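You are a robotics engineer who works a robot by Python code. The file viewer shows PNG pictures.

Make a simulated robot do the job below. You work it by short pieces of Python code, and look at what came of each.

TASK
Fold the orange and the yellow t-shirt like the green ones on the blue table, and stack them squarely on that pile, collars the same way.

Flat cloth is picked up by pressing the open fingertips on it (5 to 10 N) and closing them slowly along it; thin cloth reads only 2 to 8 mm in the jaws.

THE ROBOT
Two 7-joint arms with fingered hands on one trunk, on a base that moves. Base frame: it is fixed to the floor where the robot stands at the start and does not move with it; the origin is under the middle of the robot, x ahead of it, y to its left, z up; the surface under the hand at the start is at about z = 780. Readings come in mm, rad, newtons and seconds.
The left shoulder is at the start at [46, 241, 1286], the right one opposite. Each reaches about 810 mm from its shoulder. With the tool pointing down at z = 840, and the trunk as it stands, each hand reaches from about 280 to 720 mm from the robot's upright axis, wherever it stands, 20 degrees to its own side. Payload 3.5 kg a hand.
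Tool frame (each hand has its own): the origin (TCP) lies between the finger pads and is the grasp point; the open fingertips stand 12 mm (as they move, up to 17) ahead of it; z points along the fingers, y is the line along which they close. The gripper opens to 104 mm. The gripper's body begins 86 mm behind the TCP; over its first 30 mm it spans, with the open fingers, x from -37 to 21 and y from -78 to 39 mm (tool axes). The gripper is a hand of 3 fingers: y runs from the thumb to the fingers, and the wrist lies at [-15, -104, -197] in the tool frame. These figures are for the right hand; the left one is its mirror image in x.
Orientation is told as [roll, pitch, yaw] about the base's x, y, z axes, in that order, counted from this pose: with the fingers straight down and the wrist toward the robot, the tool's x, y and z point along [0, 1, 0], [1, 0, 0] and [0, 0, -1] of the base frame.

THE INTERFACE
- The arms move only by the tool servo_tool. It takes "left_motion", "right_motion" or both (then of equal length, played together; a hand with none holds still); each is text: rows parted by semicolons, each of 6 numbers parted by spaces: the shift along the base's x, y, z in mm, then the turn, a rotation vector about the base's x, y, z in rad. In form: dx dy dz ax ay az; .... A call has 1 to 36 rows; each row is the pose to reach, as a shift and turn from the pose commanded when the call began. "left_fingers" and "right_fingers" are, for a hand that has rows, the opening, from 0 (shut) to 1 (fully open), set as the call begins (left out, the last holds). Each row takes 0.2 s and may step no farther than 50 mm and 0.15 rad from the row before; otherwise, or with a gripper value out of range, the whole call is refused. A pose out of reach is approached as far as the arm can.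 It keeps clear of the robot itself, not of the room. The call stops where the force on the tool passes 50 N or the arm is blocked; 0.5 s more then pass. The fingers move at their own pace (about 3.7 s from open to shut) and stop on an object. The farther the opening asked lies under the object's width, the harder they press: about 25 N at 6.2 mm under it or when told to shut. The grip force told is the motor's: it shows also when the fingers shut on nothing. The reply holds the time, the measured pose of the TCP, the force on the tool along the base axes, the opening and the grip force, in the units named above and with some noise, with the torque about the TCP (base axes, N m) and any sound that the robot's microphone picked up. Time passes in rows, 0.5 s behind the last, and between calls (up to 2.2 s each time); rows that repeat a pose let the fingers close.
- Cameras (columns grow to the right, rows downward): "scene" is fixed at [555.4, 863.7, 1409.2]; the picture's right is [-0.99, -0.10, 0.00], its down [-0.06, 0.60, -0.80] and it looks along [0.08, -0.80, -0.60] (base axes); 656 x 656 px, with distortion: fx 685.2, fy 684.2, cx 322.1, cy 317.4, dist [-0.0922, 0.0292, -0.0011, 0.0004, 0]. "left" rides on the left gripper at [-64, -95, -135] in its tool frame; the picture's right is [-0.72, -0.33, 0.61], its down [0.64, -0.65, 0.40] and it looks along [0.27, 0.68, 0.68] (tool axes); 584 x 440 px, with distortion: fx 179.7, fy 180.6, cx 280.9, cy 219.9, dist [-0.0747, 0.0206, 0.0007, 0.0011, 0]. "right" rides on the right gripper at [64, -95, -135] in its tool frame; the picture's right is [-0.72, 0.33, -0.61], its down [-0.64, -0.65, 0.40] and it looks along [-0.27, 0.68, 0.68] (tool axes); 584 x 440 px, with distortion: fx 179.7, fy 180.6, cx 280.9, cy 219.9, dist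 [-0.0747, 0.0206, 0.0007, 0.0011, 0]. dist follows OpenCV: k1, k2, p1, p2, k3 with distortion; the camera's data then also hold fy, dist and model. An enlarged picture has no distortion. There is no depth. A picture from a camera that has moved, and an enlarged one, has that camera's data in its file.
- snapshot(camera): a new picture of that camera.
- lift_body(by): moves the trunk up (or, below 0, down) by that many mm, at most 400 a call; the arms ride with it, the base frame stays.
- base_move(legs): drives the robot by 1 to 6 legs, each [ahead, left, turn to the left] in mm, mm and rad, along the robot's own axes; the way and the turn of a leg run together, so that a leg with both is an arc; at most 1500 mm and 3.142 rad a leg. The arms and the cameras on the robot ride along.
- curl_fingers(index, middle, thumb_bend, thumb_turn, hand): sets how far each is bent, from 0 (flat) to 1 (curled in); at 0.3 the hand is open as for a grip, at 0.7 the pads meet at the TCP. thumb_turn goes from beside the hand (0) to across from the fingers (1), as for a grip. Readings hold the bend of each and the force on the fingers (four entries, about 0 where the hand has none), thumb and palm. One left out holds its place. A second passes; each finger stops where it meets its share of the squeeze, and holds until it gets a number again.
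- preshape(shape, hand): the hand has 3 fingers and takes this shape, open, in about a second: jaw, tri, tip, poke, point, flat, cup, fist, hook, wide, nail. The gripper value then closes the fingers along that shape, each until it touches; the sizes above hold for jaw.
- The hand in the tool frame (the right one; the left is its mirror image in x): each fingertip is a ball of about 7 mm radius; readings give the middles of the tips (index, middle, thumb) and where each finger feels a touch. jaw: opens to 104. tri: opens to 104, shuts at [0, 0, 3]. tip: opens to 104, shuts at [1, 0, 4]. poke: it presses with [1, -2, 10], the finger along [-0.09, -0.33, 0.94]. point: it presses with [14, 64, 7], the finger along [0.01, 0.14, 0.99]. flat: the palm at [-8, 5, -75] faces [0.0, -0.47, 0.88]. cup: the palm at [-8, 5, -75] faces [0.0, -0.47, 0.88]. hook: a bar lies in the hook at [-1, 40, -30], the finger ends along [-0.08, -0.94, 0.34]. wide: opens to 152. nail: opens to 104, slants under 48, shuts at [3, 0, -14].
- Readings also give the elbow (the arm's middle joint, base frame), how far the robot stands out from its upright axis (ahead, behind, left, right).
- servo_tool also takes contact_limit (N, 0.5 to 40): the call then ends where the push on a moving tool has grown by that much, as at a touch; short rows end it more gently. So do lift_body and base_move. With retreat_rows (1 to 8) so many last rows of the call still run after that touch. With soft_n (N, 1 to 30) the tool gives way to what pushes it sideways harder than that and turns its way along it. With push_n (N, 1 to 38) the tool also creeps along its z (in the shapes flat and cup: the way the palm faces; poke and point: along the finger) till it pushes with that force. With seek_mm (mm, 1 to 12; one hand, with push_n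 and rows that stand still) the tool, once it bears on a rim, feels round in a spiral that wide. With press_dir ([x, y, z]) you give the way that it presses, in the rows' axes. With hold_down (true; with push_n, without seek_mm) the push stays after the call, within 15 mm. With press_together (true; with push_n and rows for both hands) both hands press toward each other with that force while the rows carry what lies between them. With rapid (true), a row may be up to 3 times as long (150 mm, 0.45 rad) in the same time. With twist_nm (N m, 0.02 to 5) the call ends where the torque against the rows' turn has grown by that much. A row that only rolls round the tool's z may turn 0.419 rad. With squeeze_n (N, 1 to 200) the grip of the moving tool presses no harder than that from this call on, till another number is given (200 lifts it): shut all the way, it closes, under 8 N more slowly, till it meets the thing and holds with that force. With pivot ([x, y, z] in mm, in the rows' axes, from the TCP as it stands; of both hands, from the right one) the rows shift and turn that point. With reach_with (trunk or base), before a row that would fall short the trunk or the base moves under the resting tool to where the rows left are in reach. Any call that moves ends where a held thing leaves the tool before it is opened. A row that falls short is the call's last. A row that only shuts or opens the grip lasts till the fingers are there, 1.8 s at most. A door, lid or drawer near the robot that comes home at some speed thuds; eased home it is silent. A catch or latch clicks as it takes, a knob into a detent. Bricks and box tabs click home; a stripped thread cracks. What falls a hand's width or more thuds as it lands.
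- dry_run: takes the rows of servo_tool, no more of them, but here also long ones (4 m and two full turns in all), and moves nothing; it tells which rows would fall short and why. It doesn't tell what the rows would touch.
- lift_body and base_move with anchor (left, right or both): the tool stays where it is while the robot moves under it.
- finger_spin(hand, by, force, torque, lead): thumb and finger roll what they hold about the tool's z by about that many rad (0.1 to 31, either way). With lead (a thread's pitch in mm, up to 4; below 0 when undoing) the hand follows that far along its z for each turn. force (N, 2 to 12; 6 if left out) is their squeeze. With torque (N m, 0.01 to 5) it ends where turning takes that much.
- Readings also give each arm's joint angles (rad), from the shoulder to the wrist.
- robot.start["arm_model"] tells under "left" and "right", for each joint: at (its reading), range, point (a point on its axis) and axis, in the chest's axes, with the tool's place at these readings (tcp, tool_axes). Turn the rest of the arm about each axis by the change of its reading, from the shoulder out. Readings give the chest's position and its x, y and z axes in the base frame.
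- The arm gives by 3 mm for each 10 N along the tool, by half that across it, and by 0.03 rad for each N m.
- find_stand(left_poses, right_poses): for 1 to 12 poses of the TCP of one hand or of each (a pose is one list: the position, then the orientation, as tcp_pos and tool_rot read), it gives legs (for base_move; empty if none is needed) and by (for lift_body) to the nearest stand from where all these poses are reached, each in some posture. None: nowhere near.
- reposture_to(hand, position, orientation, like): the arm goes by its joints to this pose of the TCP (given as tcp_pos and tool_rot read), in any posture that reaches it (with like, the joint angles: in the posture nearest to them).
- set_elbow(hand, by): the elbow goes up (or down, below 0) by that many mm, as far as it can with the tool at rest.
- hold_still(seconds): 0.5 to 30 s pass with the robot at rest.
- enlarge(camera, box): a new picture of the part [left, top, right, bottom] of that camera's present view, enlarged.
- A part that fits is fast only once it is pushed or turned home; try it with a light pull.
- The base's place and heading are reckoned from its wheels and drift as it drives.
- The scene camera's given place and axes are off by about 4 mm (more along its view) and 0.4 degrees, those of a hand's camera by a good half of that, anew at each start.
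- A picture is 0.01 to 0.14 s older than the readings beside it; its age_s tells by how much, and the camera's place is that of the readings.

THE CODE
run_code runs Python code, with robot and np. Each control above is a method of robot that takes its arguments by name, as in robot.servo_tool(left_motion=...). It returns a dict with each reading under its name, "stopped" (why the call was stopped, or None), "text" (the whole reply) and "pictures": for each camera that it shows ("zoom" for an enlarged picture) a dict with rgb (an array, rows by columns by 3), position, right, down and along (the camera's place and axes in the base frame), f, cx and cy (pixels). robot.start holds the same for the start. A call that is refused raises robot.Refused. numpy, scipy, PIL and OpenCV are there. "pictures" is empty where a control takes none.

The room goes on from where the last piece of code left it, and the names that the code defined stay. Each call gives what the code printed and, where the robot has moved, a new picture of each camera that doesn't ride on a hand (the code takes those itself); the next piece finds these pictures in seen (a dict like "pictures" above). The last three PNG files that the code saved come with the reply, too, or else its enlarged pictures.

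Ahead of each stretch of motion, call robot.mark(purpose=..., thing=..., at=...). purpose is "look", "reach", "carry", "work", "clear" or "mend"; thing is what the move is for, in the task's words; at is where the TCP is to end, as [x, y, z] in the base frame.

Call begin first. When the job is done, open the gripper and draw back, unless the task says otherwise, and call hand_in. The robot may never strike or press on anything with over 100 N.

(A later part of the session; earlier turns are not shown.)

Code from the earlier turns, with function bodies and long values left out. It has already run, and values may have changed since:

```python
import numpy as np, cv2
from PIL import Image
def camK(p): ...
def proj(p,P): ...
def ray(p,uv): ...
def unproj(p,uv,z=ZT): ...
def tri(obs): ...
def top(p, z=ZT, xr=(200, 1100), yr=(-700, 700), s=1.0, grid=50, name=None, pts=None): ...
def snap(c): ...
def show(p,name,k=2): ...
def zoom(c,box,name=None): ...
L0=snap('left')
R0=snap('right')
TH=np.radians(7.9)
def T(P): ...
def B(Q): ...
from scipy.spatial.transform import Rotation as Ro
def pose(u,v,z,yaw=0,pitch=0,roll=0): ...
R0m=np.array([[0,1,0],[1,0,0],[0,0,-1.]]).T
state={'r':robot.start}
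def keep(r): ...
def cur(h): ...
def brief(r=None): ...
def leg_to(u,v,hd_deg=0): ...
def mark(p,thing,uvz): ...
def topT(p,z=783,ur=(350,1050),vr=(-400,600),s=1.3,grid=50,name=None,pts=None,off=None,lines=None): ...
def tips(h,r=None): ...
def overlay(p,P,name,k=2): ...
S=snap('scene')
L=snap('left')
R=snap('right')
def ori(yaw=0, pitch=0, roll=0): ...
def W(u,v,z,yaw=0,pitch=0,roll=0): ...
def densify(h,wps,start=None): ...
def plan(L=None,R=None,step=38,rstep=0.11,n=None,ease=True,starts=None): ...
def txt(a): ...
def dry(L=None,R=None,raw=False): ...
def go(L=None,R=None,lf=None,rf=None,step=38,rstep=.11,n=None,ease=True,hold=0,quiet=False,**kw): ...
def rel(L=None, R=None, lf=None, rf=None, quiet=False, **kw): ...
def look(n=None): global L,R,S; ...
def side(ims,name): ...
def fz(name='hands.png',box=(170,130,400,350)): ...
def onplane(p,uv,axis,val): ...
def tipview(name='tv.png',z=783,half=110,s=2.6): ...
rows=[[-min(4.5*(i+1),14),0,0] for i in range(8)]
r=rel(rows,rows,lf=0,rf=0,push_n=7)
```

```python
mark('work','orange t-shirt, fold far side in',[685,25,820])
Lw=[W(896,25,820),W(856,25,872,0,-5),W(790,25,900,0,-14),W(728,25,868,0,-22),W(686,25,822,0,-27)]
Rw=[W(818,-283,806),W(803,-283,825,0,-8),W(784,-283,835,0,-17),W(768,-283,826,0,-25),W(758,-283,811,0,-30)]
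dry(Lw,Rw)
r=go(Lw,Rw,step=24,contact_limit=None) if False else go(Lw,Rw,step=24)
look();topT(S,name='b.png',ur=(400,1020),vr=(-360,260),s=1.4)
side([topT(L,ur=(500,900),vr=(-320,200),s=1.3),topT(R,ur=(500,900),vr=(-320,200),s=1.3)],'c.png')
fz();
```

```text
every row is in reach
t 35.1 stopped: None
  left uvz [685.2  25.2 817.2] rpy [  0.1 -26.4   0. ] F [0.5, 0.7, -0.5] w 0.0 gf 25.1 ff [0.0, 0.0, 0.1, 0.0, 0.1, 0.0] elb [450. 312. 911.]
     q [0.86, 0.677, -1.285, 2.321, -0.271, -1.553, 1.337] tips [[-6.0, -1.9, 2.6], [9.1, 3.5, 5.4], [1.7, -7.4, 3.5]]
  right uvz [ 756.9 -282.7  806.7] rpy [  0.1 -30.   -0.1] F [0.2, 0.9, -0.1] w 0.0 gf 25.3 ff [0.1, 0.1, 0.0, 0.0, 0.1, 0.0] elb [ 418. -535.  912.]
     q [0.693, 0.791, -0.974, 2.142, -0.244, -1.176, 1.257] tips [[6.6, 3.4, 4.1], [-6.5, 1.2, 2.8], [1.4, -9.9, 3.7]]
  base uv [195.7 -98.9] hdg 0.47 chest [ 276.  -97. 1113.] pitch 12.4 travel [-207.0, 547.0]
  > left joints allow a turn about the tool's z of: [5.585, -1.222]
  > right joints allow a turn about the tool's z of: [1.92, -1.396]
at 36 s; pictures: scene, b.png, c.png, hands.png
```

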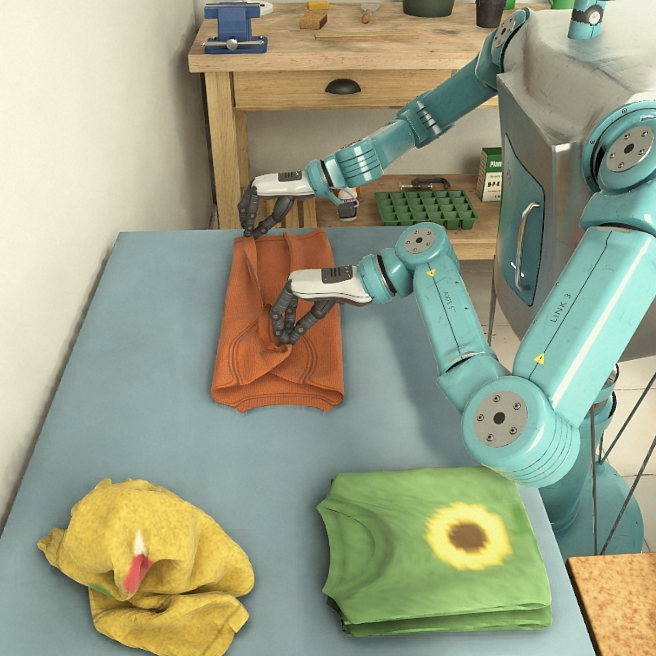

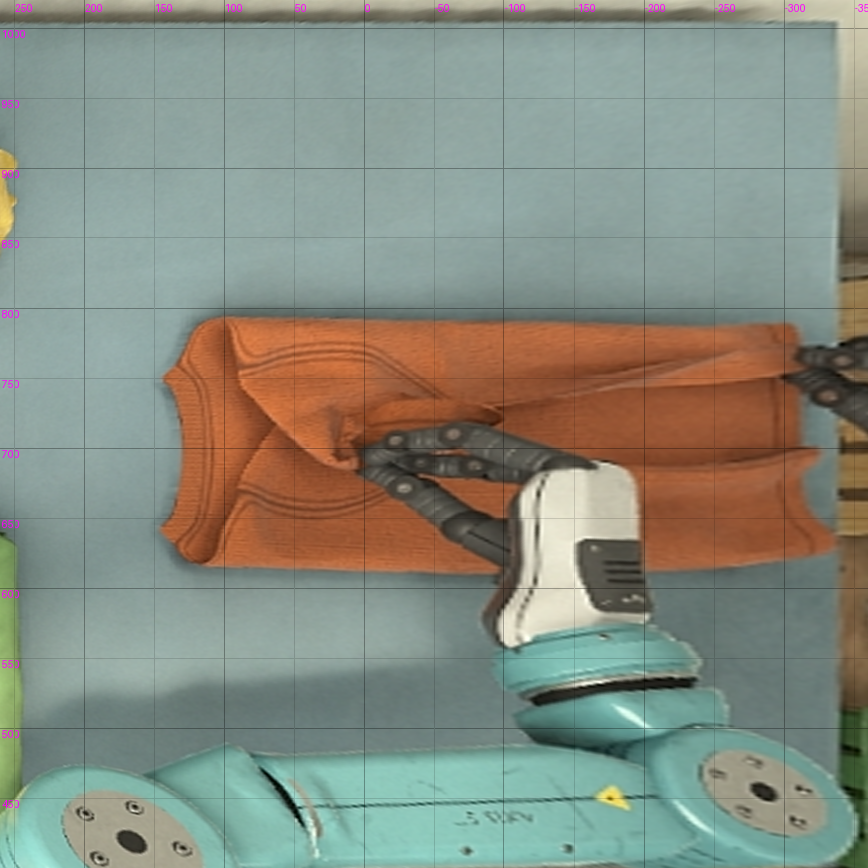

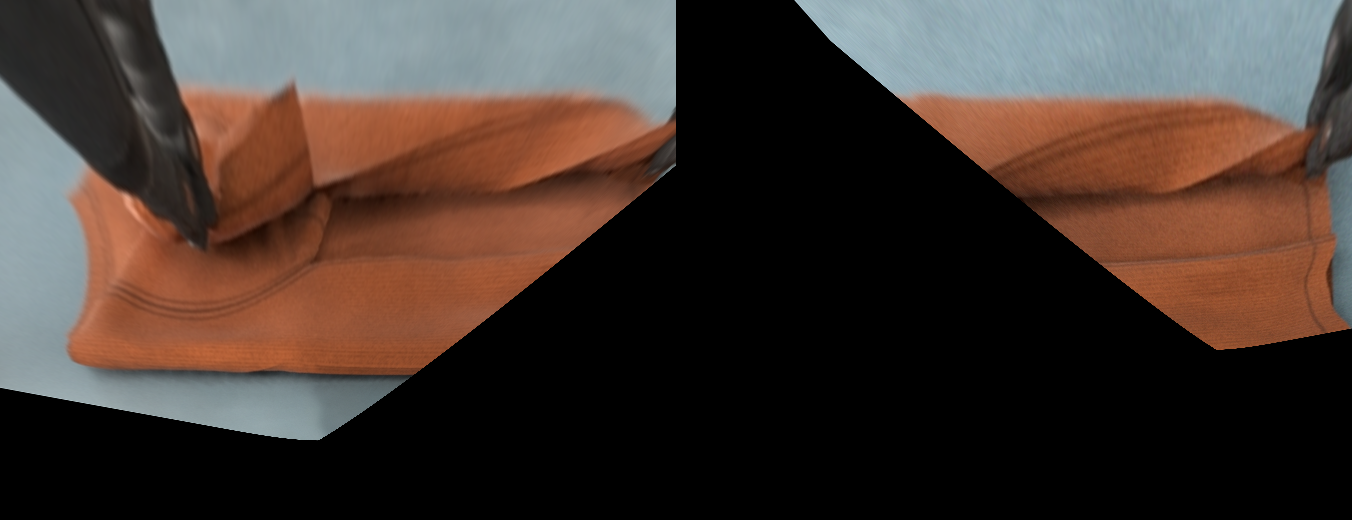

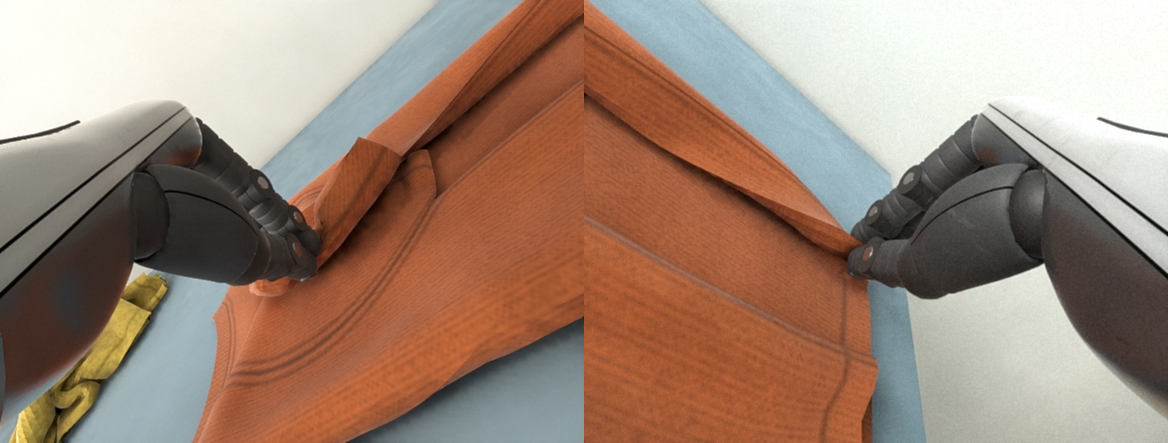

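```python
Lw=[W(672,25,816,0,-22),W(662,25,807,0,-10),W(635,25,805,0,-4),W(598,25,805,0,-4),W(592,35,840,0,-4)]
Rw=[W(743,-283,807,0,-24),W(738,-283,803,0,-10),W(718,-283,802,0,-2),W(690,-283,803,0,-2),W(680,-275,840,0,-2)]
dry(Lw,Rw)
```

```text
left hand would fall short: row 5 (row 5: joint 4 at its end (1 is at the shoulder); short by 25.0 mm and 0.0 rad; the last pose is in reach with the trunk moved by 50.0 mm; with reach_with the robot looks for a place from which the rows are in reach)
at 39 s; pictures: scene
```

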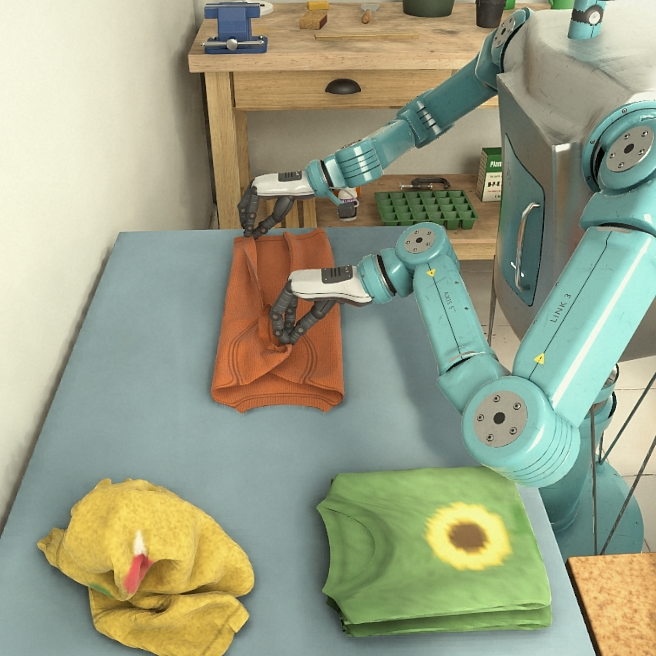

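```python
mark('work','orange t-shirt, let go and stroke the far side flat',[604,25,805])
rows=[[-min(3.5*(i+1),14),0,0] for i in range(5)]
r=rel(rows,rows,lf=.28,rf=.28,quiet=True)
r=go([W(668,25,808,0,-12),W(640,25,805,0,-4),W(602,25,806,0,-4)],[W(740,-283,803,0,-12),W(720,-283,802,0,-2),W(692,-283,804,0,-2)],step=15)
look();topT(S,name='b.png',ur=(400,1020),vr=(-360,260),s=1.4)
fz();
```

```text
t 42.4 stopped: None
  left uvz [602.2  25.8 805.6] rpy [-0.1 -4.3  0. ] F [0.4, -0.2, -0.5] w 28.7 gf 0.0 ff [0.1, 0.0, 0.1, 0.0, 0.0, 0.0] elb [455. 307. 911.]
     q [0.866, 0.653, -1.196, 2.478, 0.164, -1.827, 1.309] tips [[-5.8, 21.9, 4.1], [11.3, 21.7, 3.6], [0.5, -22.8, 3.0]]
  right uvz [ 691.9 -282.7  803.6] rpy [ 0.1 -1.9 -0.1] F [-0.1, 0.2, 0.1] w 28.6 gf 0.1 ff [0.0, 0.1, 0.0, 0.0, 0.1, 0.0] elb [ 447. -537.  937.]
     q [0.852, 0.798, -0.915, 2.231, 0.412, -1.534, 1.077] tips [[5.3, 22.0, 4.0], [-10.7, 22.1, 3.7], [0.3, -22.8, 3.4]]
  base uv [195.8 -98.9] hdg 0.47 chest [ 276.  -97. 1113.] pitch 12.4 travel [-207.0, 547.0]
  > left joints allow a turn about the tool's z of: [4.887, -0.175]
  > right joints allow a turn about the tool's z of: [0.524, -4.014]
at 42 s; pictures: scene, b.png, hands.png
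```

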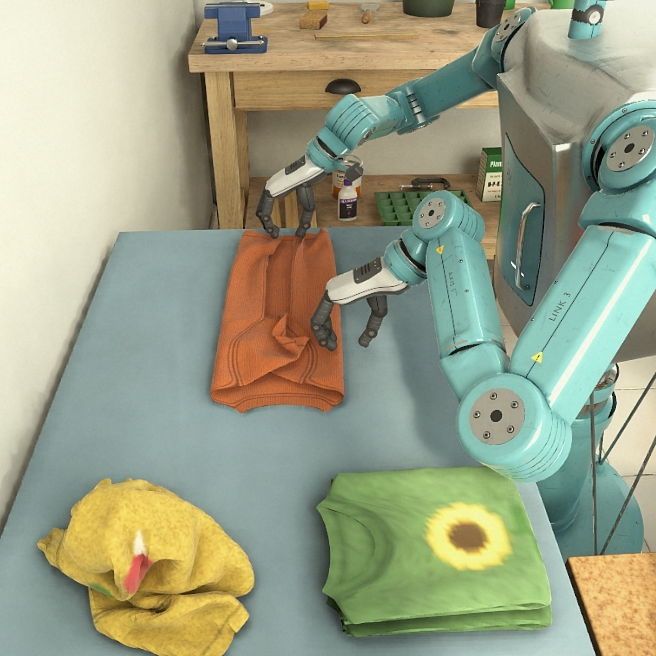

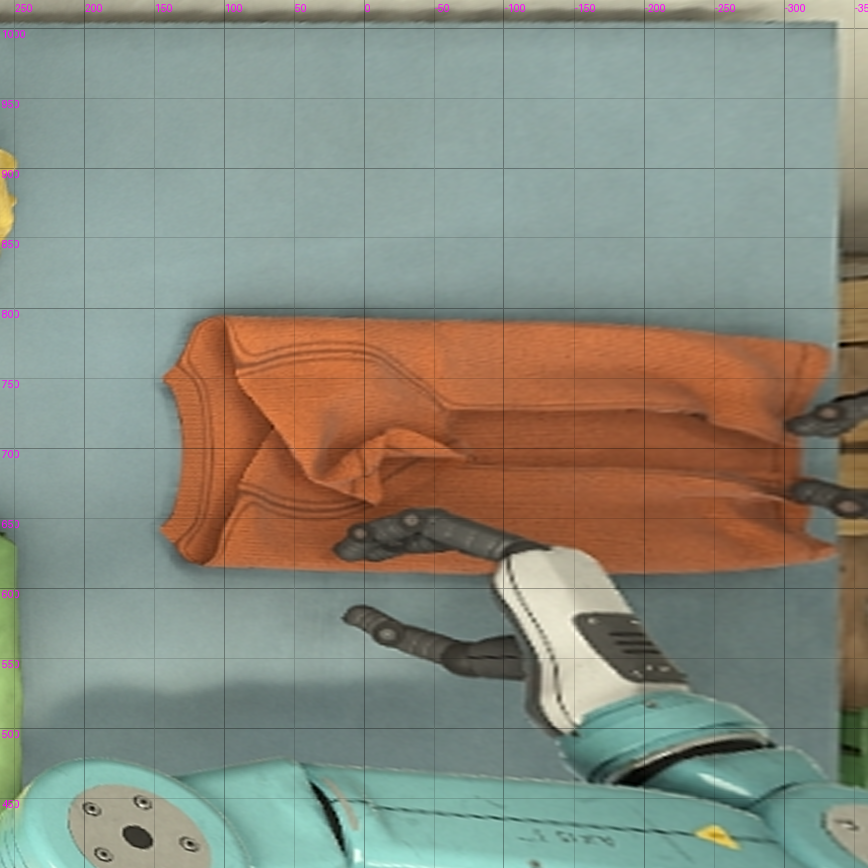

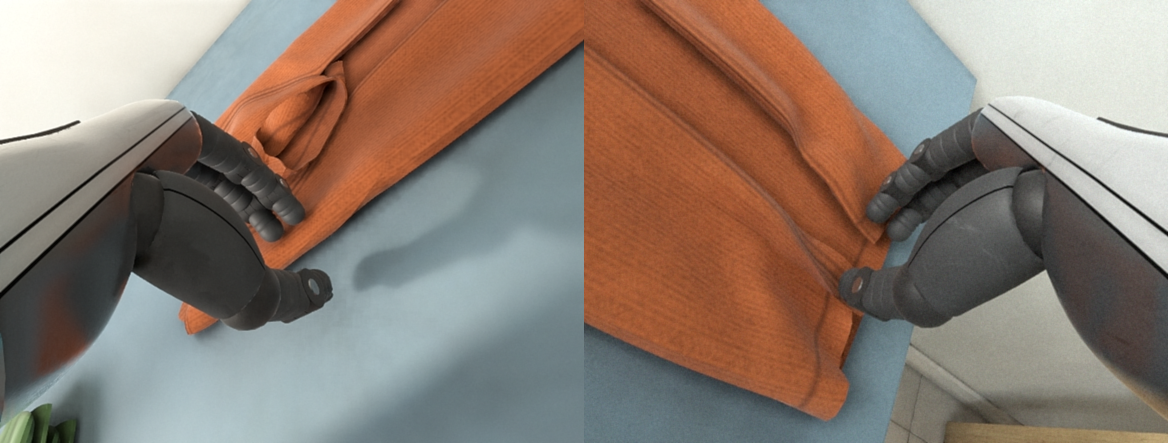

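```python
mark('clear','orange t-shirt',[602,25,880])
r=keep(robot.lift_body(by=75));brief()
look();topT(S,z=788,name='b.png',ur=(550,850),vr=(-360,200),s=2.2)
zoom('scene',(200,290,360,430),'z1.png');fz();
```

```text
t 44.0 stopped: None
  left uvz [602.6  25.5 880. ] rpy [-0.1 -4.2  0. ] F [0.3, 0.0, 0.0] w 28.7 gf 0.0 ff [0.0, 0.0, 0.0, 0.0, 0.1, 0.0] elb [371. 249. 920.]
     q [0.443, 0.421, -0.771, 2.396, -0.012, -1.808, 0.85] tips [[-5.8, 21.9, 4.1], [11.3, 21.7, 3.6], [0.5, -22.8, 3.0]]
  right uvz [ 692.5 -282.8  877.6] rpy [ 0.1 -1.7  0. ] F [-0.5, 0.1, 0.2] w 28.6 gf 0.1 ff [0.0, 0.0, 0.0, 0.1, 0.0, 0.0] elb [ 409. -488.  960.]
     q [0.597, 0.579, -0.613, 2.128, 0.312, -1.592, 0.78] tips [[5.3, 22.0, 4.0], [-10.7, 22.1, 3.7], [0.3, -22.8, 3.4]]
  base uv [195.8 -98.9] hdg 0.47 chest [ 250.  -97. 1188.] pitch 8.2 travel [-282.0, 472.0]
at 44 s; pictures: scene, b.png, z1.png, hands.png
```

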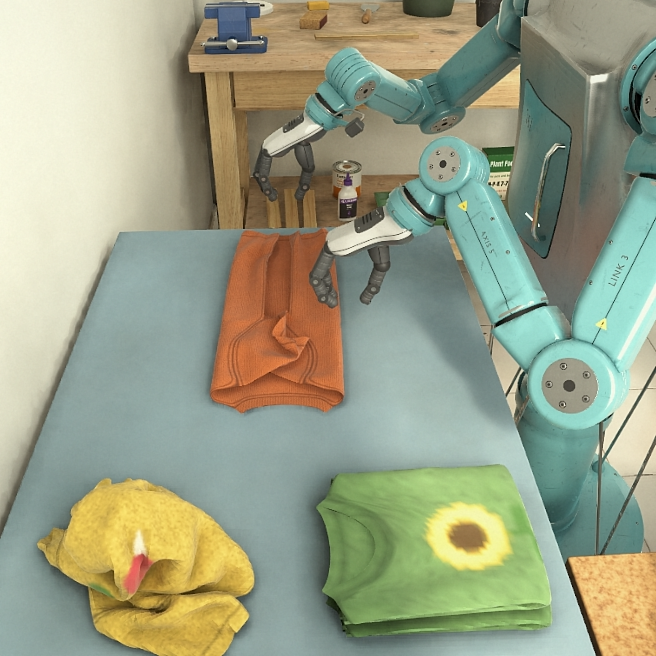

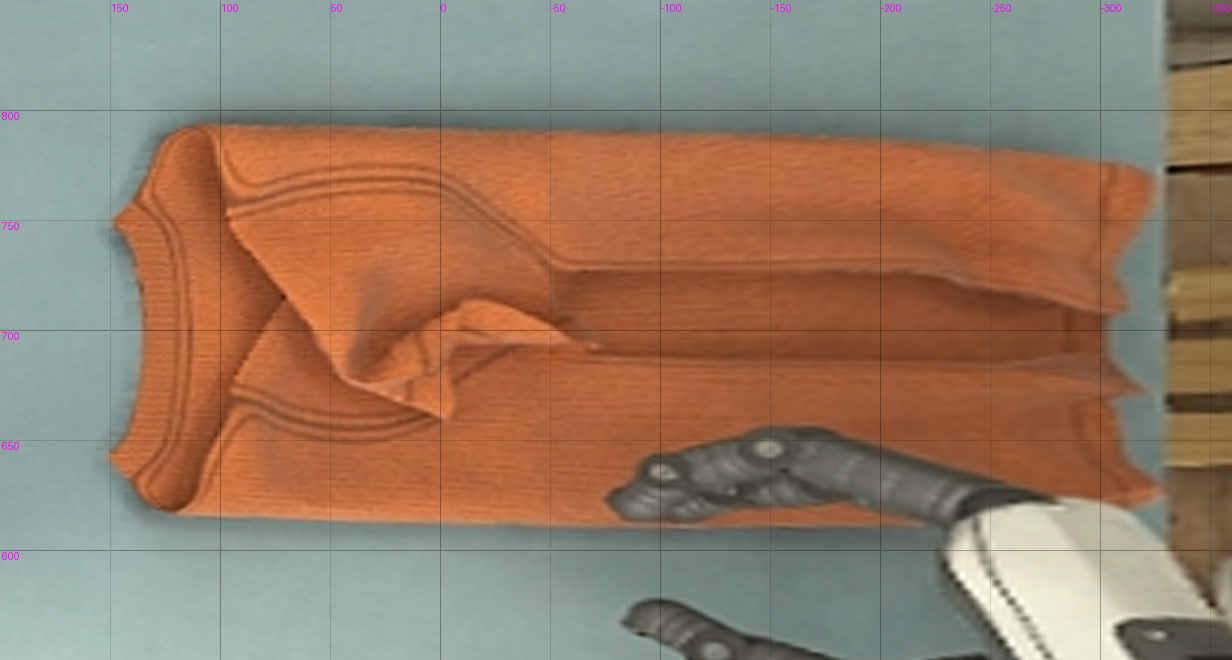

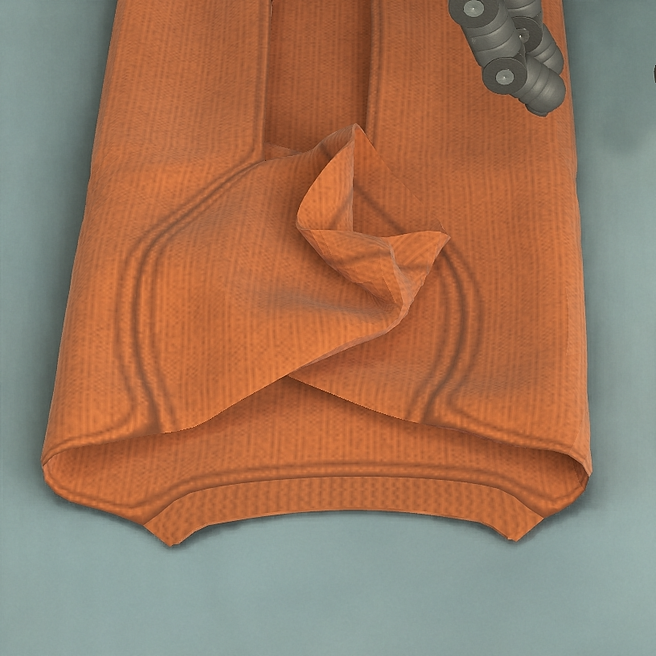

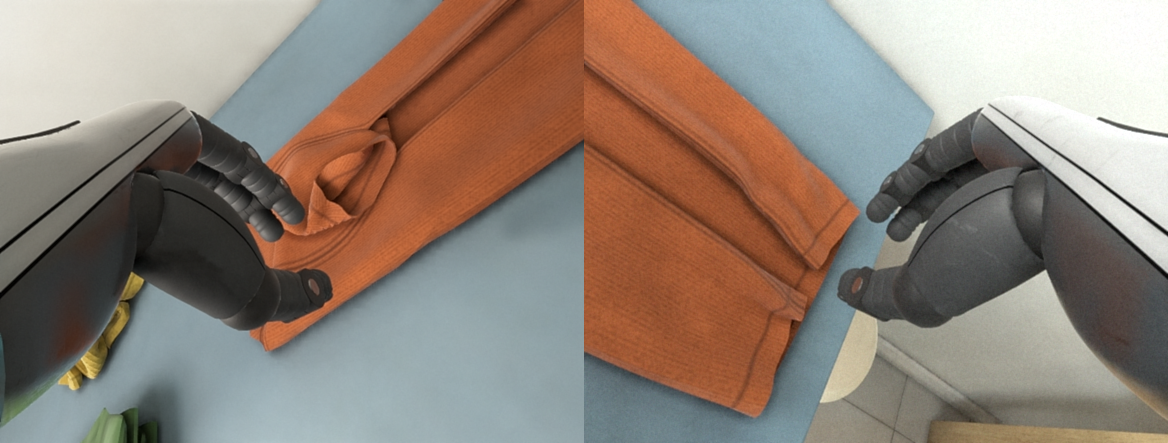

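```python
Za=zoom('scene',(250,295,330,375),'z1.png');Zb=zoom('left',(295,165,385,265),'z2.png')
```

```text
at 44 s; pictures: z1.png, z2.png
```

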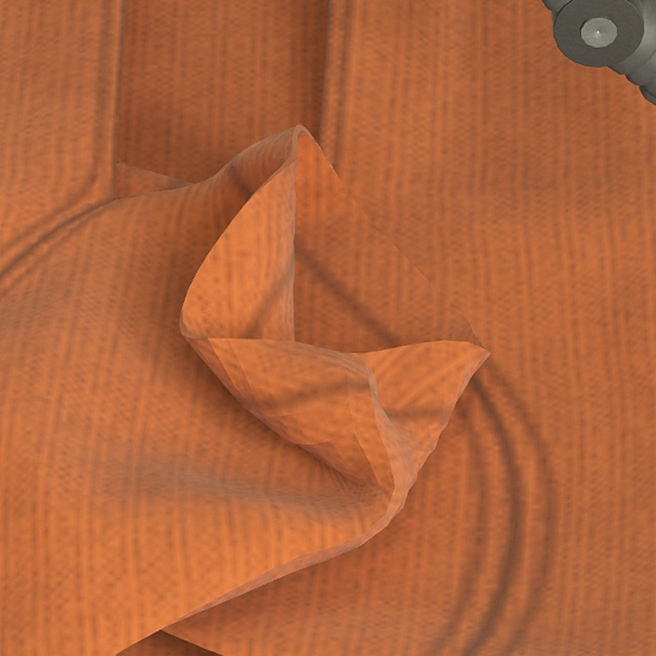

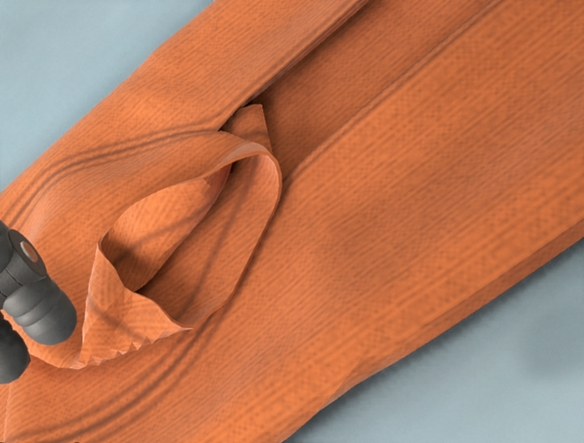

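```python
for nm,(a,b) in {'tip':((489,353),(193,329)),'kink':((395,490),(82,366)),'upper':((183,330),(100,243)),'S1':((300,126),(270,152)),'pt':((365,365),(125,290))}.items():
    X,e=tri([(Za,a),(Zb,b)]);print(nm,T(X).round(0),np.round(e,1))
AM=robot.start['arm_model']
def chest(base_uv,hd_deg,lift):
    pitch=np.radians(np.interp(lift,[-382,-175,-100,0,372],[23,12.3,8.2,4.1,0]))
    z=1288+lift; x=np.interp(lift,[-382,-175,-100,0,372],[145,79,54,26,0])
    Rz=Ro.from_euler('z',TH+np.radians(hd_deg))
    return B([base_uv[0],base_uv[1],0])+Rz.apply([x,0,z]),(Rz*Ro.from_euler('y',pitch)).as_matrix()
def chest_now():
    r=state['r']; return np.array(r['chest position']),np.array(r['chest axes']).T
def rodr(a,t):
    K=np.array([[0,-a[2],a[1]],[a[2],0,-a[0]],[-a[1],a[0],0]]);return np.eye(3)+np.sin(t)*K+(1-np.cos(t))*K@K
def fk(h,q,ch):
    m=AM[h];R=np.eye(3);t=np.zeros(3);pts=[];axs=[]
    for i in range(7):
        a=np.array(m['axis'][i]);a=a/np.linalg.norm(a);p=np.array(m['point'][i])
        pts.append(R@p+t);axs.append(R@a)
        Ri=rodr(a,q[i]-m['at'][i]); t=t+R@(p-Ri@p); R=R@Ri
    c,Rc=ch
    tcp=Rc@(R@np.array(m['tcp'])+t)+c; Rt=Rc@R@np.array(m['tool_axes']).T
    return tcp,Rt,np.array(pts)@Rc.T+c,np.array(axs)@Rc.T
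def ik(h,w,ch,q0,iters=60):
    rg=np.array(AM[h]['range']);q=np.array(q0,float);Rt=w[1].as_matrix()@R0m
    for it in range(iters):
        p,Rr,pts,axs=fk(h,q,ch)
        e=np.r_[(w[0]-p)/300,Ro.from_matrix(Rt@Rr.T).as_rotvec()]
        if np.linalg.norm(e)<1e-3: break
        J=np.r_[np.cross(axs,p-pts).T/300,axs.T]
        free=np.ones(7)
        for k in range(2):
            Jf=J*free; dq=Jf.T@np.linalg.solve(Jf@Jf.T+2e-3*np.eye(6),e)
            bad=((q+dq<rg[:,0]+.02)&(dq<0))|((q+dq>rg[:,1]-.02)&(dq>0))
            if not bad.any(): break
            free=free*(~bad)
        dq*=min(1,.3/max(1e-9,np.abs(dq).max()))
        q=np.clip(q+dq,rg[:,0]+.02,rg[:,1]-.02)
    return q,np.linalg.norm(e[:3])*300,np.linalg.norm(e[3:]),pts
def sim(h,wps,ch=None,q0=None,w0=None,sub=5,verbose=True):
    ch=ch or chest_now(); q=np.array(state['r'][h+'_joint angles'] if q0 is None else q0)
    p,Rr,_,_=fk(h,q,ch); prev=(p,Ro.from_matrix(Rr@R0m.T)); out=[]
    for w in wps:
        worst=0;emin=1e9
        for s in np.linspace(0,1,sub+1)[1:]:
            ww=(prev[0]+(w[0]-prev[0])*s,Ro.from_rotvec((w[1]*prev[1].inv()).as_rotvec()*s)*prev[1])
            q,ep,er,pts=ik(h,ww,ch,q); worst=max(worst,ep); emin=min(emin,pts[3][2])
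        prev=w; out.append((q.copy(),ep,er,pts))
        if verbose: print(h,T(w[0]).round(0),'err %.0f/%.2f worst %.0f'%(ep,er,worst),'q',q.round(2),'elb',T(pts[3]).round(0),'wr',T(pts[5]).round(0))
    return out
for h in ('left','right'):
    p,Rr,pts,_=fk(h,state['r'][h+'_joint angles'],chest_now());print(p.round(1),state['r'][h+'_tcp_pos'],pts[3].round(0),state['r'][h+'_elbow'])
print('A: left far / right near, yaw -90 both')
sim('left',[W(770,95,850,-80),W(770,95,795,-80),W(770,-90,980,-80,-10),W(770,-270,810,-80,0)])
sim('right',[W(635,95,850,80),W(635,95,795,80),W(635,-90,980,80,0),W(635,-270,810,80,0)]);
```

```text
tip [657.  11. 797.] [1.5 1.5]
kink [673.  53. 800.] [2.3 2.3]
upper [709.  21. 809.] [3.8 3.8]
S1 [690. -46. 805.] [2. 2.]
pt [680.  23. 806.] [0.2 0.2]
[593.2 108.4 879.7] [593.4, 108.1, 880.0] [333. 298. 920.] [333.0, 298.0, 920.0]
[ 724.6 -184.8  877.7] [724.8, -184.9, 877.6] [ 472. -427.  960.] [472.0, -427.0, 960.0]
A: left far / right near, yaw -90 both
left [770.  95. 850.] err 0/0.00 worst 0 q [ 1.06  0.51 -0.77  1.13  1.44 -1.36 -1.08] elb [ 497.  274. 1035.] wr [ 767.  200. 1047.]
left [770.  95. 795.] err 0/0.00 worst 0 q [ 1.01  0.45 -0.78  0.99  1.43 -1.28 -1.21] elb [ 494.  259. 1020.] wr [767. 200. 992.]
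left [770. -90. 980.] err 0/0.00 worst 0 q [ 1.23  0.23 -0.78  1.26  1.39 -1.33 -0.68] elb [ 541.  196. 1065.] wr [ 761.   48. 1156.]
left [ 770. -270.  810.] err 25/0.05 worst 25 q [ 1.34 -0.38 -1.47  0.28  1.81 -0.82 -1.  ] elb [ 523.    8. 1092.] wr [ 747. -137. 1008.]
right [635.  95. 850.] err 0/0.00 worst 0 q [ 1.03 -0.18 -1.12  1.24  0.87 -1.16 -0.25] elb [ 505. -257. 1009.] wr [ 632.  -10. 1047.]
right [635.  95. 795.] err 0/0.00 worst 0 q [ 0.96 -0.19 -1.15  1.11  0.86 -1.03 -0.33] elb [ 491. -253.  994.] wr [632. -11. 992.]
right [635. -90. 980.] err 0/0.00 worst 0 q [ 1.11  0.32 -0.85  1.89  1.2  -1.52 -0.15] elb [ 524. -411. 1034.] wr [ 632. -195. 1177.]
right [ 635. -270.  810.] err 0/0.00 worst 0 q [ 0.65  0.79 -0.73  1.81  1.34 -1.18 -0.77] elb [ 403. -536.  997.] wr [ 632. -375. 1007.]
at 44 s; pictures: none, as the robot has not moved
```

```python
for bv,lift,hd in [(-170,-100,0),(-170,-150,0),(-150,-120,-10)]:
    ch=chest((196,bv),hd,lift);print('---',bv,lift,hd)
    sim('left',[W(772,98,850,-80),W(772,98,795,-80),W(772,-90,980,-80,0),W(772,-264,820,-80,15),W(772,-330,812,-80,0)],ch)
    sim('right',[W(632,98,850,80),W(632,98,795,80),W(632,-90,980,80,-15),W(632,-264,820,80,-30)],ch);
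```

```text
--- -170 -100 0
left [772.  98. 850.] err 0/0.00 worst 0 q [ 1.07  0.6  -0.71  1.02  1.51 -1.43 -1.26] elb [ 490.  226. 1047.] wr [ 769.  203. 1047.]
left [772.  98. 795.] err 0/0.00 worst 0 q [ 1.03  0.54 -0.72  0.86  1.5  -1.35 -1.4 ] elb [ 492.  209. 1032.] wr [769. 203. 992.]
left [772. -90. 980.] err 0/0.00 worst 0 q [ 1.29  0.34 -0.81  1.26  1.39 -1.48 -0.69] elb [ 543.  152. 1084.] wr [ 769.   15. 1177.]
left [ 772. -264.  820.] err 21/0.05 worst 21 q [ 1.42 -0.19 -1.57  0.61  1.59 -1.01 -0.66] elb [ 549.  -13. 1102.] wr [ 755. -193. 1041.]
left [ 772. -330.  812.] err 30/0.07 worst 30 q [ 1.4  -0.19 -1.69  0.62  1.86 -0.71 -0.75] elb [ 540.  -13. 1075.] wr [ 743. -194. 1012.]
right [632.  98. 850.] err 8/0.02 worst 8 q [ 1.34 -0.36 -1.57  0.91  1.29 -0.81 -0.14] elb [ 523. -276. 1086.] wr [ 624.  -18. 1047.]
right [632.  98. 795.] err 28/0.05 worst 28 q [ 1.14 -0.36 -1.42  0.8   1.08 -0.81 -0.25] elb [ 515. -277. 1068.] wr [628. -34. 987.]
right [632. -90. 980.] err 0/0.00 worst 0 q [ 1.25  0.38 -1.17  1.87  1.26 -0.98 -0.06] elb [ 534. -497. 1066.] wr [ 620. -242. 1143.]
right [ 632. -264.  820.] err 0/0.00 worst 0 q [ 0.66  0.82 -0.96  1.7   2.02 -0.69 -1.32] elb [ 394. -615. 1000.] wr [ 614. -453.  939.]
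--- -170 -150 0
left [772.  98. 850.] err 0/0.00 worst 0 q [ 1.1   0.67 -0.63  1.22  1.5  -1.52 -1.11] elb [ 496.  244. 1001.] wr [ 769.  203. 1047.]
left [772.  98. 795.] err 0/0.00 worst 0 q [ 1.03  0.63 -0.64  1.14  1.48 -1.44 -1.22] elb [491. 235. 982.] wr [769. 203. 992.]
left [772. -90. 980.] err 0/0.00 worst 0 q [ 1.38  0.34 -0.73  1.36  1.39 -1.59 -0.59] elb [ 564.  154. 1046.] wr [ 769.   15. 1177.]
left [ 772. -264.  820.] err 0/0.00 worst 0 q [ 1.42 -0.3  -1.03  0.52  1.11 -1.28 -0.7 ] elb [ 556.  -43. 1055.] wr [ 778. -212. 1038.]
left [ 772. -330.  812.] err 0/0.00 worst 0 q [ 1.37 -0.37 -0.94  0.43  1.18 -1.05 -0.84] elb [ 544.  -61. 1045.] wr [ 769. -224. 1009.]
right [632.  98. 850.] err 0/0.00 worst 0 q [ 1.43 -0.37 -1.45  1.01  1.21 -0.96 -0.05] elb [ 543. -274. 1049.] wr [ 629.   -8. 1047.]
right [632.  98. 795.] err 2/0.00 worst 2 q [ 1.37 -0.38 -1.57  0.93  1.24 -0.82 -0.09] elb [ 535. -272. 1031.] wr [628. -11. 992.]
right [632. -90. 980.] err 0/0.00 worst 0 q [ 1.56  0.43 -1.32  1.95  1.38 -0.89  0.11] elb [ 568. -511. 1085.] wr [ 620. -242. 1143.]
right [ 632. -264.  820.] err 0/0.00 worst 0 q [ 0.91  0.98 -1.17  1.9   2.1  -0.55 -1.21] elb [ 420. -646.  998.] wr [ 614. -453.  939.]
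--- -150 -120 -10
left [772.  98. 850.] err 0/0.00 worst 0 q [ 0.84  0.9  -0.54  1.38  1.59 -1.38 -1.08] elb [ 498.  272. 1026.] wr [ 769.  203. 1047.]
left [772.  98. 795.] err 0/0.00 worst 0 q [ 0.78  0.85 -0.56  1.27  1.56 -1.3  -1.19] elb [ 495.  261. 1007.] wr [769. 203. 992.]
left [772. -90. 980.] err 0/0.00 worst 0 q [ 1.22  0.58 -0.69  1.55  1.4  -1.52 -0.5 ] elb [ 578.  179. 1054.] wr [ 769.   15. 1177.]
left [ 772. -264.  820.] err 0/0.00 worst 0 q [ 1.28 -0.05 -1.03  0.8   1.06 -1.28 -0.55] elb [ 582.  -13. 1046.] wr [ 778. -212. 1038.]
left [ 772. -330.  812.] err 0/0.00 worst 0 q [ 1.21 -0.11 -0.95  0.72  1.11 -1.03 -0.66] elb [ 569.  -30. 1032.] wr [ 769. -225. 1009.]
right [632.  98. 850.] err 115/0.24 worst 115 q [ 1.46 -0.24 -1.73  1.1   1.35 -0.77  0.07] elb [ 503. -347. 1038.] wr [ 644. -106. 1026.]
right [632.  98. 795.] err 122/0.22 worst 122 q [ 1.31 -0.24 -1.73  1.04  1.26 -0.74 -0.02] elb [ 484. -344. 1004.] wr [ 635. -111.  968.]
right [632. -90. 980.] err 0/0.00 worst 6 q [ 1.48  0.24 -1.34  1.74  1.48 -0.87 -0.16] elb [ 512. -496. 1095.] wr [ 620. -242. 1143.]
right [ 632. -264.  820.] err 0/0.00 worst 0 q [ 0.9   0.68 -1.13  1.6   2.06 -0.78 -1.32] elb [ 379. -598.  987.] wr [ 614. -453.  939.]
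at 44 s; pictures: none, as the robot has not moved
```

```python
print('leg foot',T(unproj(L0,[(957/2,462/2),(946/2,457/2),(966/2,461/2)],0)).round(0), T(unproj(R0,[(349/2,620/2)],0)).round(0))
for bv,lift,hd in [(-145,-150,0),(-135,-160,0)]:
    ch=chest((196,bv),hd,lift);print('---',bv,lift,hd)
    sim('left',[W(750,0,805,0),W(625,35,805,0),W(772,98,850,-90),W(772,98,795,-90),W(772,-90,960,-80,0),W(772,-264,820,-68,10),W(772,-330,812,-65,0),W(772,-275,793,-70,0)],ch)
    sim('right',[W(632,98,850,80),W(632,98,793,80),W(632,-90,960,85,-15),W(632,-264,820,90,-30),W(630,-275,793,0,0)],ch);
```

```text
leg foot [[ 446. -297.    0.]
 [ 467. -295.    0.]
 [ 436. -308.    0.]] [[ 453. -286.    0.]]
--- -145 -150 0
left [750.  -0. 805.] err 0/0.00 worst 0 q [ 0.71  0.36 -0.63  1.87  0.21 -1.55  0.68] elb [451. 186. 896.] wr [ 646.   15. 1002.]
left [625.  35. 805.] err 0/0.00 worst 0 q [ 0.39  0.58 -0.58  2.37  0.17 -1.67  0.8 ] elb [361. 247. 883.] wr [ 521.   50. 1002.]
left [772.  98. 850.] err 0/0.00 worst 0 q [ 1.16  0.59 -0.67  1.14  1.51 -1.6  -1.25] elb [ 514.  248. 1006.] wr [ 787.  202. 1047.]
left [772.  98. 795.] err 0/0.00 worst 0 q [ 1.1   0.55 -0.69  1.05  1.49 -1.51 -1.35] elb [509. 239. 988.] wr [787. 202. 992.]
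left [772. -90. 960.] err 0/0.00 worst 0 q [ 1.35  0.3  -0.76  1.35  1.35 -1.55 -0.58] elb [ 565.  165. 1037.] wr [ 769.   15. 1157.]
left [ 772. -264.  820.] err 0/0.00 worst 0 q [ 1.35 -0.26 -1.03  0.69  1.   -1.2  -0.4 ] elb [ 554.   -6. 1034.] wr [ 760. -195. 1032.]
left [ 772. -330.  812.] err 0/0.00 worst 0 q [ 1.32 -0.38 -1.01  0.57  0.97 -0.96 -0.38] elb [ 538.  -38. 1031.] wr [ 741. -229. 1009.]
left [ 772. -275.  793.] err 0/0.00 worst 0 q [ 1.22 -0.18 -1.    0.82  1.02 -1.03 -0.47] elb [545.  19. 997.] wr [ 750. -172.  990.]
right [632.  98. 850.] err 0/0.00 worst 0 q [ 1.15 -0.35 -1.09  1.16  0.83 -1.23 -0.18] elb [ 518. -257.  987.] wr [ 629.   -7. 1047.]
right [632.  98. 793.] err 0/0.00 worst 0 q [ 1.07 -0.35 -1.13  1.06  0.81 -1.1  -0.25] elb [ 505. -258.  968.] wr [629.  -8. 990.]
right [632. -90. 960.] err 0/0.00 worst 0 q [ 1.05  0.25 -0.75  1.94  1.22 -1.39 -0.24] elb [ 526. -440.  957.] wr [ 634. -243. 1123.]
right [ 632. -264.  820.] err 0/0.00 worst 0 q [ 0.51  0.65 -0.43  1.75  1.79 -1.24 -1.2 ] elb [ 389. -558.  908.] wr [ 647. -453.  939.]
right [ 630. -275.  793.] err 0/0.00 worst 0 q [ 0.34  0.3  -0.59  2.28 -0.05 -1.71  0.65] elb [ 354. -460.  849.] wr [ 525. -290.  990.]
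--- -135 -160 0
left [750.  -0. 805.] err 0/0.00 worst 0 q [ 0.74  0.33 -0.63  1.89  0.2  -1.6   0.69] elb [458. 188. 886.] wr [ 646.   15. 1002.]
left [625.  35. 805.] err 0/0.00 worst 0 q [ 0.43  0.54 -0.6   2.39  0.16 -1.73  0.8 ] elb [372. 247. 869.] wr [ 521.   50. 1002.]
left [772.  98. 850.] err 0/0.00 worst 0 q [ 1.17  0.58 -0.65  1.19  1.5  -1.61 -1.2 ] elb [518. 256. 994.] wr [ 787.  202. 1047.]
left [772.  98. 795.] err 0/0.00 worst 0 q [ 1.1   0.55 -0.67  1.11  1.47 -1.53 -1.3 ] elb [511. 249. 975.] wr [787. 202. 992.]
left [772. -90. 960.] err 0/0.00 worst 0 q [ 1.37  0.27 -0.75  1.35  1.33 -1.57 -0.55] elb [ 571.  166. 1029.] wr [ 769.   15. 1157.]
left [ 772. -264.  820.] err 0/0.00 worst 0 q [ 1.38 -0.29 -1.01  0.68  0.99 -1.21 -0.38] elb [ 556.   -3. 1029.] wr [ 760. -195. 1032.]
left [ 772. -330.  812.] err 0/0.00 worst 0 q [ 1.4  -0.38 -1.17  0.55  1.14 -0.92 -0.33] elb [ 545.  -31. 1036.] wr [ 741. -229. 1009.]
left [ 772. -275.  793.] err 0/0.00 worst 0 q [ 1.32 -0.16 -1.18  0.83  1.17 -0.97 -0.4 ] elb [ 558.   31. 1005.] wr [ 750. -172.  990.]
right [632.  98. 850.] err 0/0.00 worst 0 q [ 1.15 -0.32 -1.08  1.24  0.83 -1.27 -0.15] elb [ 524. -257.  974.] wr [ 629.   -7. 1047.]
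right [632.  98. 793.] err 0/0.00 worst 0 q [ 1.07 -0.31 -1.13  1.15  0.8  -1.15 -0.21] elb [ 511. -259.  953.] wr [629.  -8. 990.]
right [632. -90. 960.] err 0/0.00 worst 0 q [ 1.07  0.26 -0.72  1.97  1.25 -1.42 -0.22] elb [ 529. -435.  949.] wr [ 634. -243. 1123.]
right [ 632. -264.  820.] err 0/0.00 worst 0 q [ 0.5   0.66 -0.38  1.78  1.8  -1.27 -1.18] elb [ 388. -552.  898.] wr [ 647. -453.  939.]
right [ 630. -275.  793.] err 0/0.00 worst 0 q [ 0.36  0.34 -0.57  2.32 -0.01 -1.74  0.65] elb [ 360. -460.  842.] wr [ 525. -290.  990.]
at 44 s; pictures: none, as the robot has not moved
```

```python
mark('reach','orange t-shirt, raised cuff',[752,-12,806])
r=keep(robot.base_move(legs=[leg_to(195,-144,0.3)]))
r=keep(robot.lift_body(by=-40));brief()
mark('work','orange t-shirt, stroke the cuff flat',[612,42,804])
Lw=[W(700,-18,852),W(752,-14,835),W(754,-12,807),W(690,12,804),W(612,42,804),W(606,50,838)]
dry(Lw)
r=go(Lw,step=22)
look();zoom('scene',(200,290,360,430),'z1.png');fz();
```

```text
t 46.3 stopped: None
  left uvz [602.1 -18.1 841.1] rpy [-0.1 -4.  -0.1] F [0.4, 0.7, -0.3] w 28.7 gf 0.2 ff [0.0, 0.1, 0.0, 0.0, 0.1, 0.0] elb [327. 140. 848.]
     q [0.258, 0.185, -0.576, 2.435, -0.201, -1.796, 0.522] tips [[-5.8, 21.9, 4.1], [11.3, 21.7, 3.6], [0.5, -22.8, 3.0]]
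  right uvz [ 691.  -327.1  838.6] rpy [ 0.1 -1.8 -0.2] F [-0.1, -0.3, 0.3] w 28.6 gf 0.0 ff [0.1, 0.0, 0.0, 0.2, 0.0, 0.0] elb [ 397. -496.  889.]
     q [0.499, 0.436, -0.445, 2.178, 0.206, -1.66, 0.607] tips [[5.3, 22.0, 4.0], [-10.7, 22.1, 3.7], [0.3, -22.8, 3.4]]
  base uv [ 199.  -142.4] hdg 0.41 chest [ 262. -141. 1148.] pitch 10.3 travel [-242.0, 512.0]
every row is in reach
t 50.8 stopped: None
  left uvz [605.6  49.7 837.9] rpy [ 0.2 -0.2  0. ] F [-0.3, 0.0, -0.6] w 28.7 gf 0.1 ff [0.0, 0.0, 0.0, 0.0, 0.0, 0.1] elb [337. 226. 875.]
     q [0.295, 0.468, -0.428, 2.461, 0.147, -1.777, 0.632] tips [[-5.8, 21.9, 4.1], [11.3, 21.7, 3.6], [0.5, -22.8, 3.0]]
  right uvz [ 690.9 -327.2  838.3] rpy [ 0.1 -1.8 -0.2] F [-0.2, -0.2, 0.4] w 28.6 gf 0.1 ff [0.0, 0.1, 0.0, 0.0, 0.1, 0.0] elb [ 397. -496.  888.]
     q [0.501, 0.436, -0.447, 2.18, 0.206, -1.662, 0.607] tips [[5.3, 22.0, 4.0], [-10.7, 22.1, 3.7], [0.3, -22.8, 3.4]]
  base uv [ 199.  -142.4] hdg 0.41 chest [ 262. -141. 1148.] pitch 10.3 travel [-242.0, 512.0]
  > left joints allow a turn about the tool's z of: [4.363, -0.698]
at 51 s; pictures: scene, z1.png, hands.png
```

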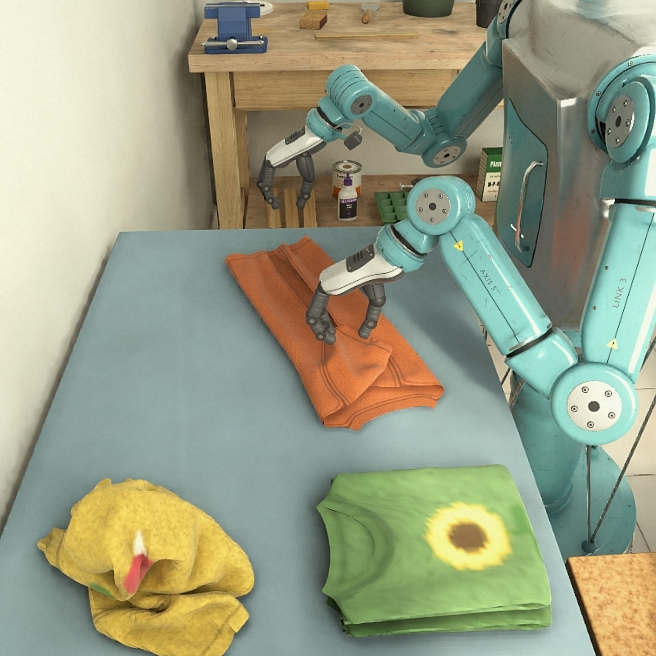

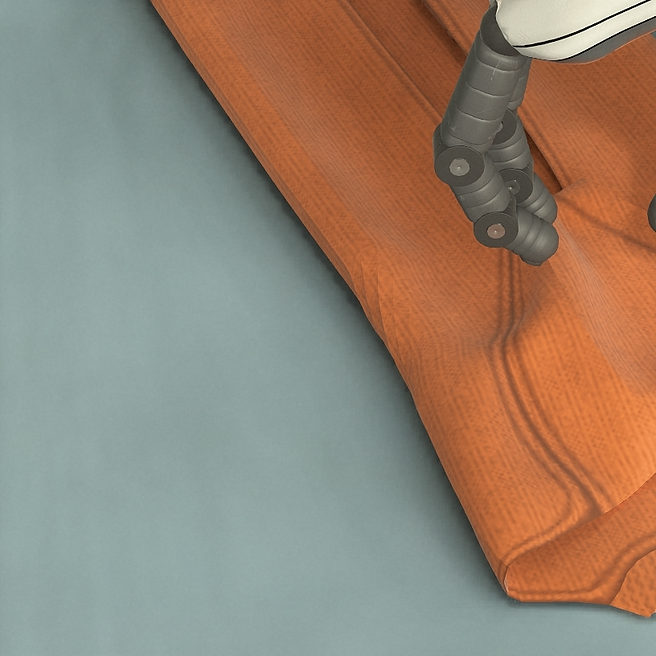

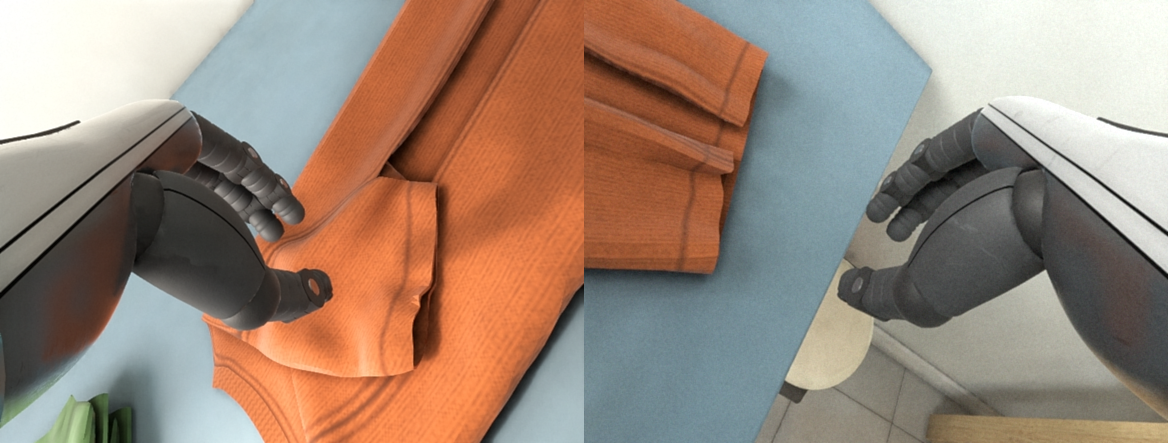

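```python
topT(S,z=788,name='b.png',ur=(400,900),vr=(-360,260),s=2)
topT(L,z=788,name='c.png',ur=(400,900),vr=(-360,260),s=2)
topT(R,z=788,name='d.png',ur=(400,900),vr=(-360,260),s=2)
```

```text
at 51 s; pictures: b.png, c.png, d.png
```

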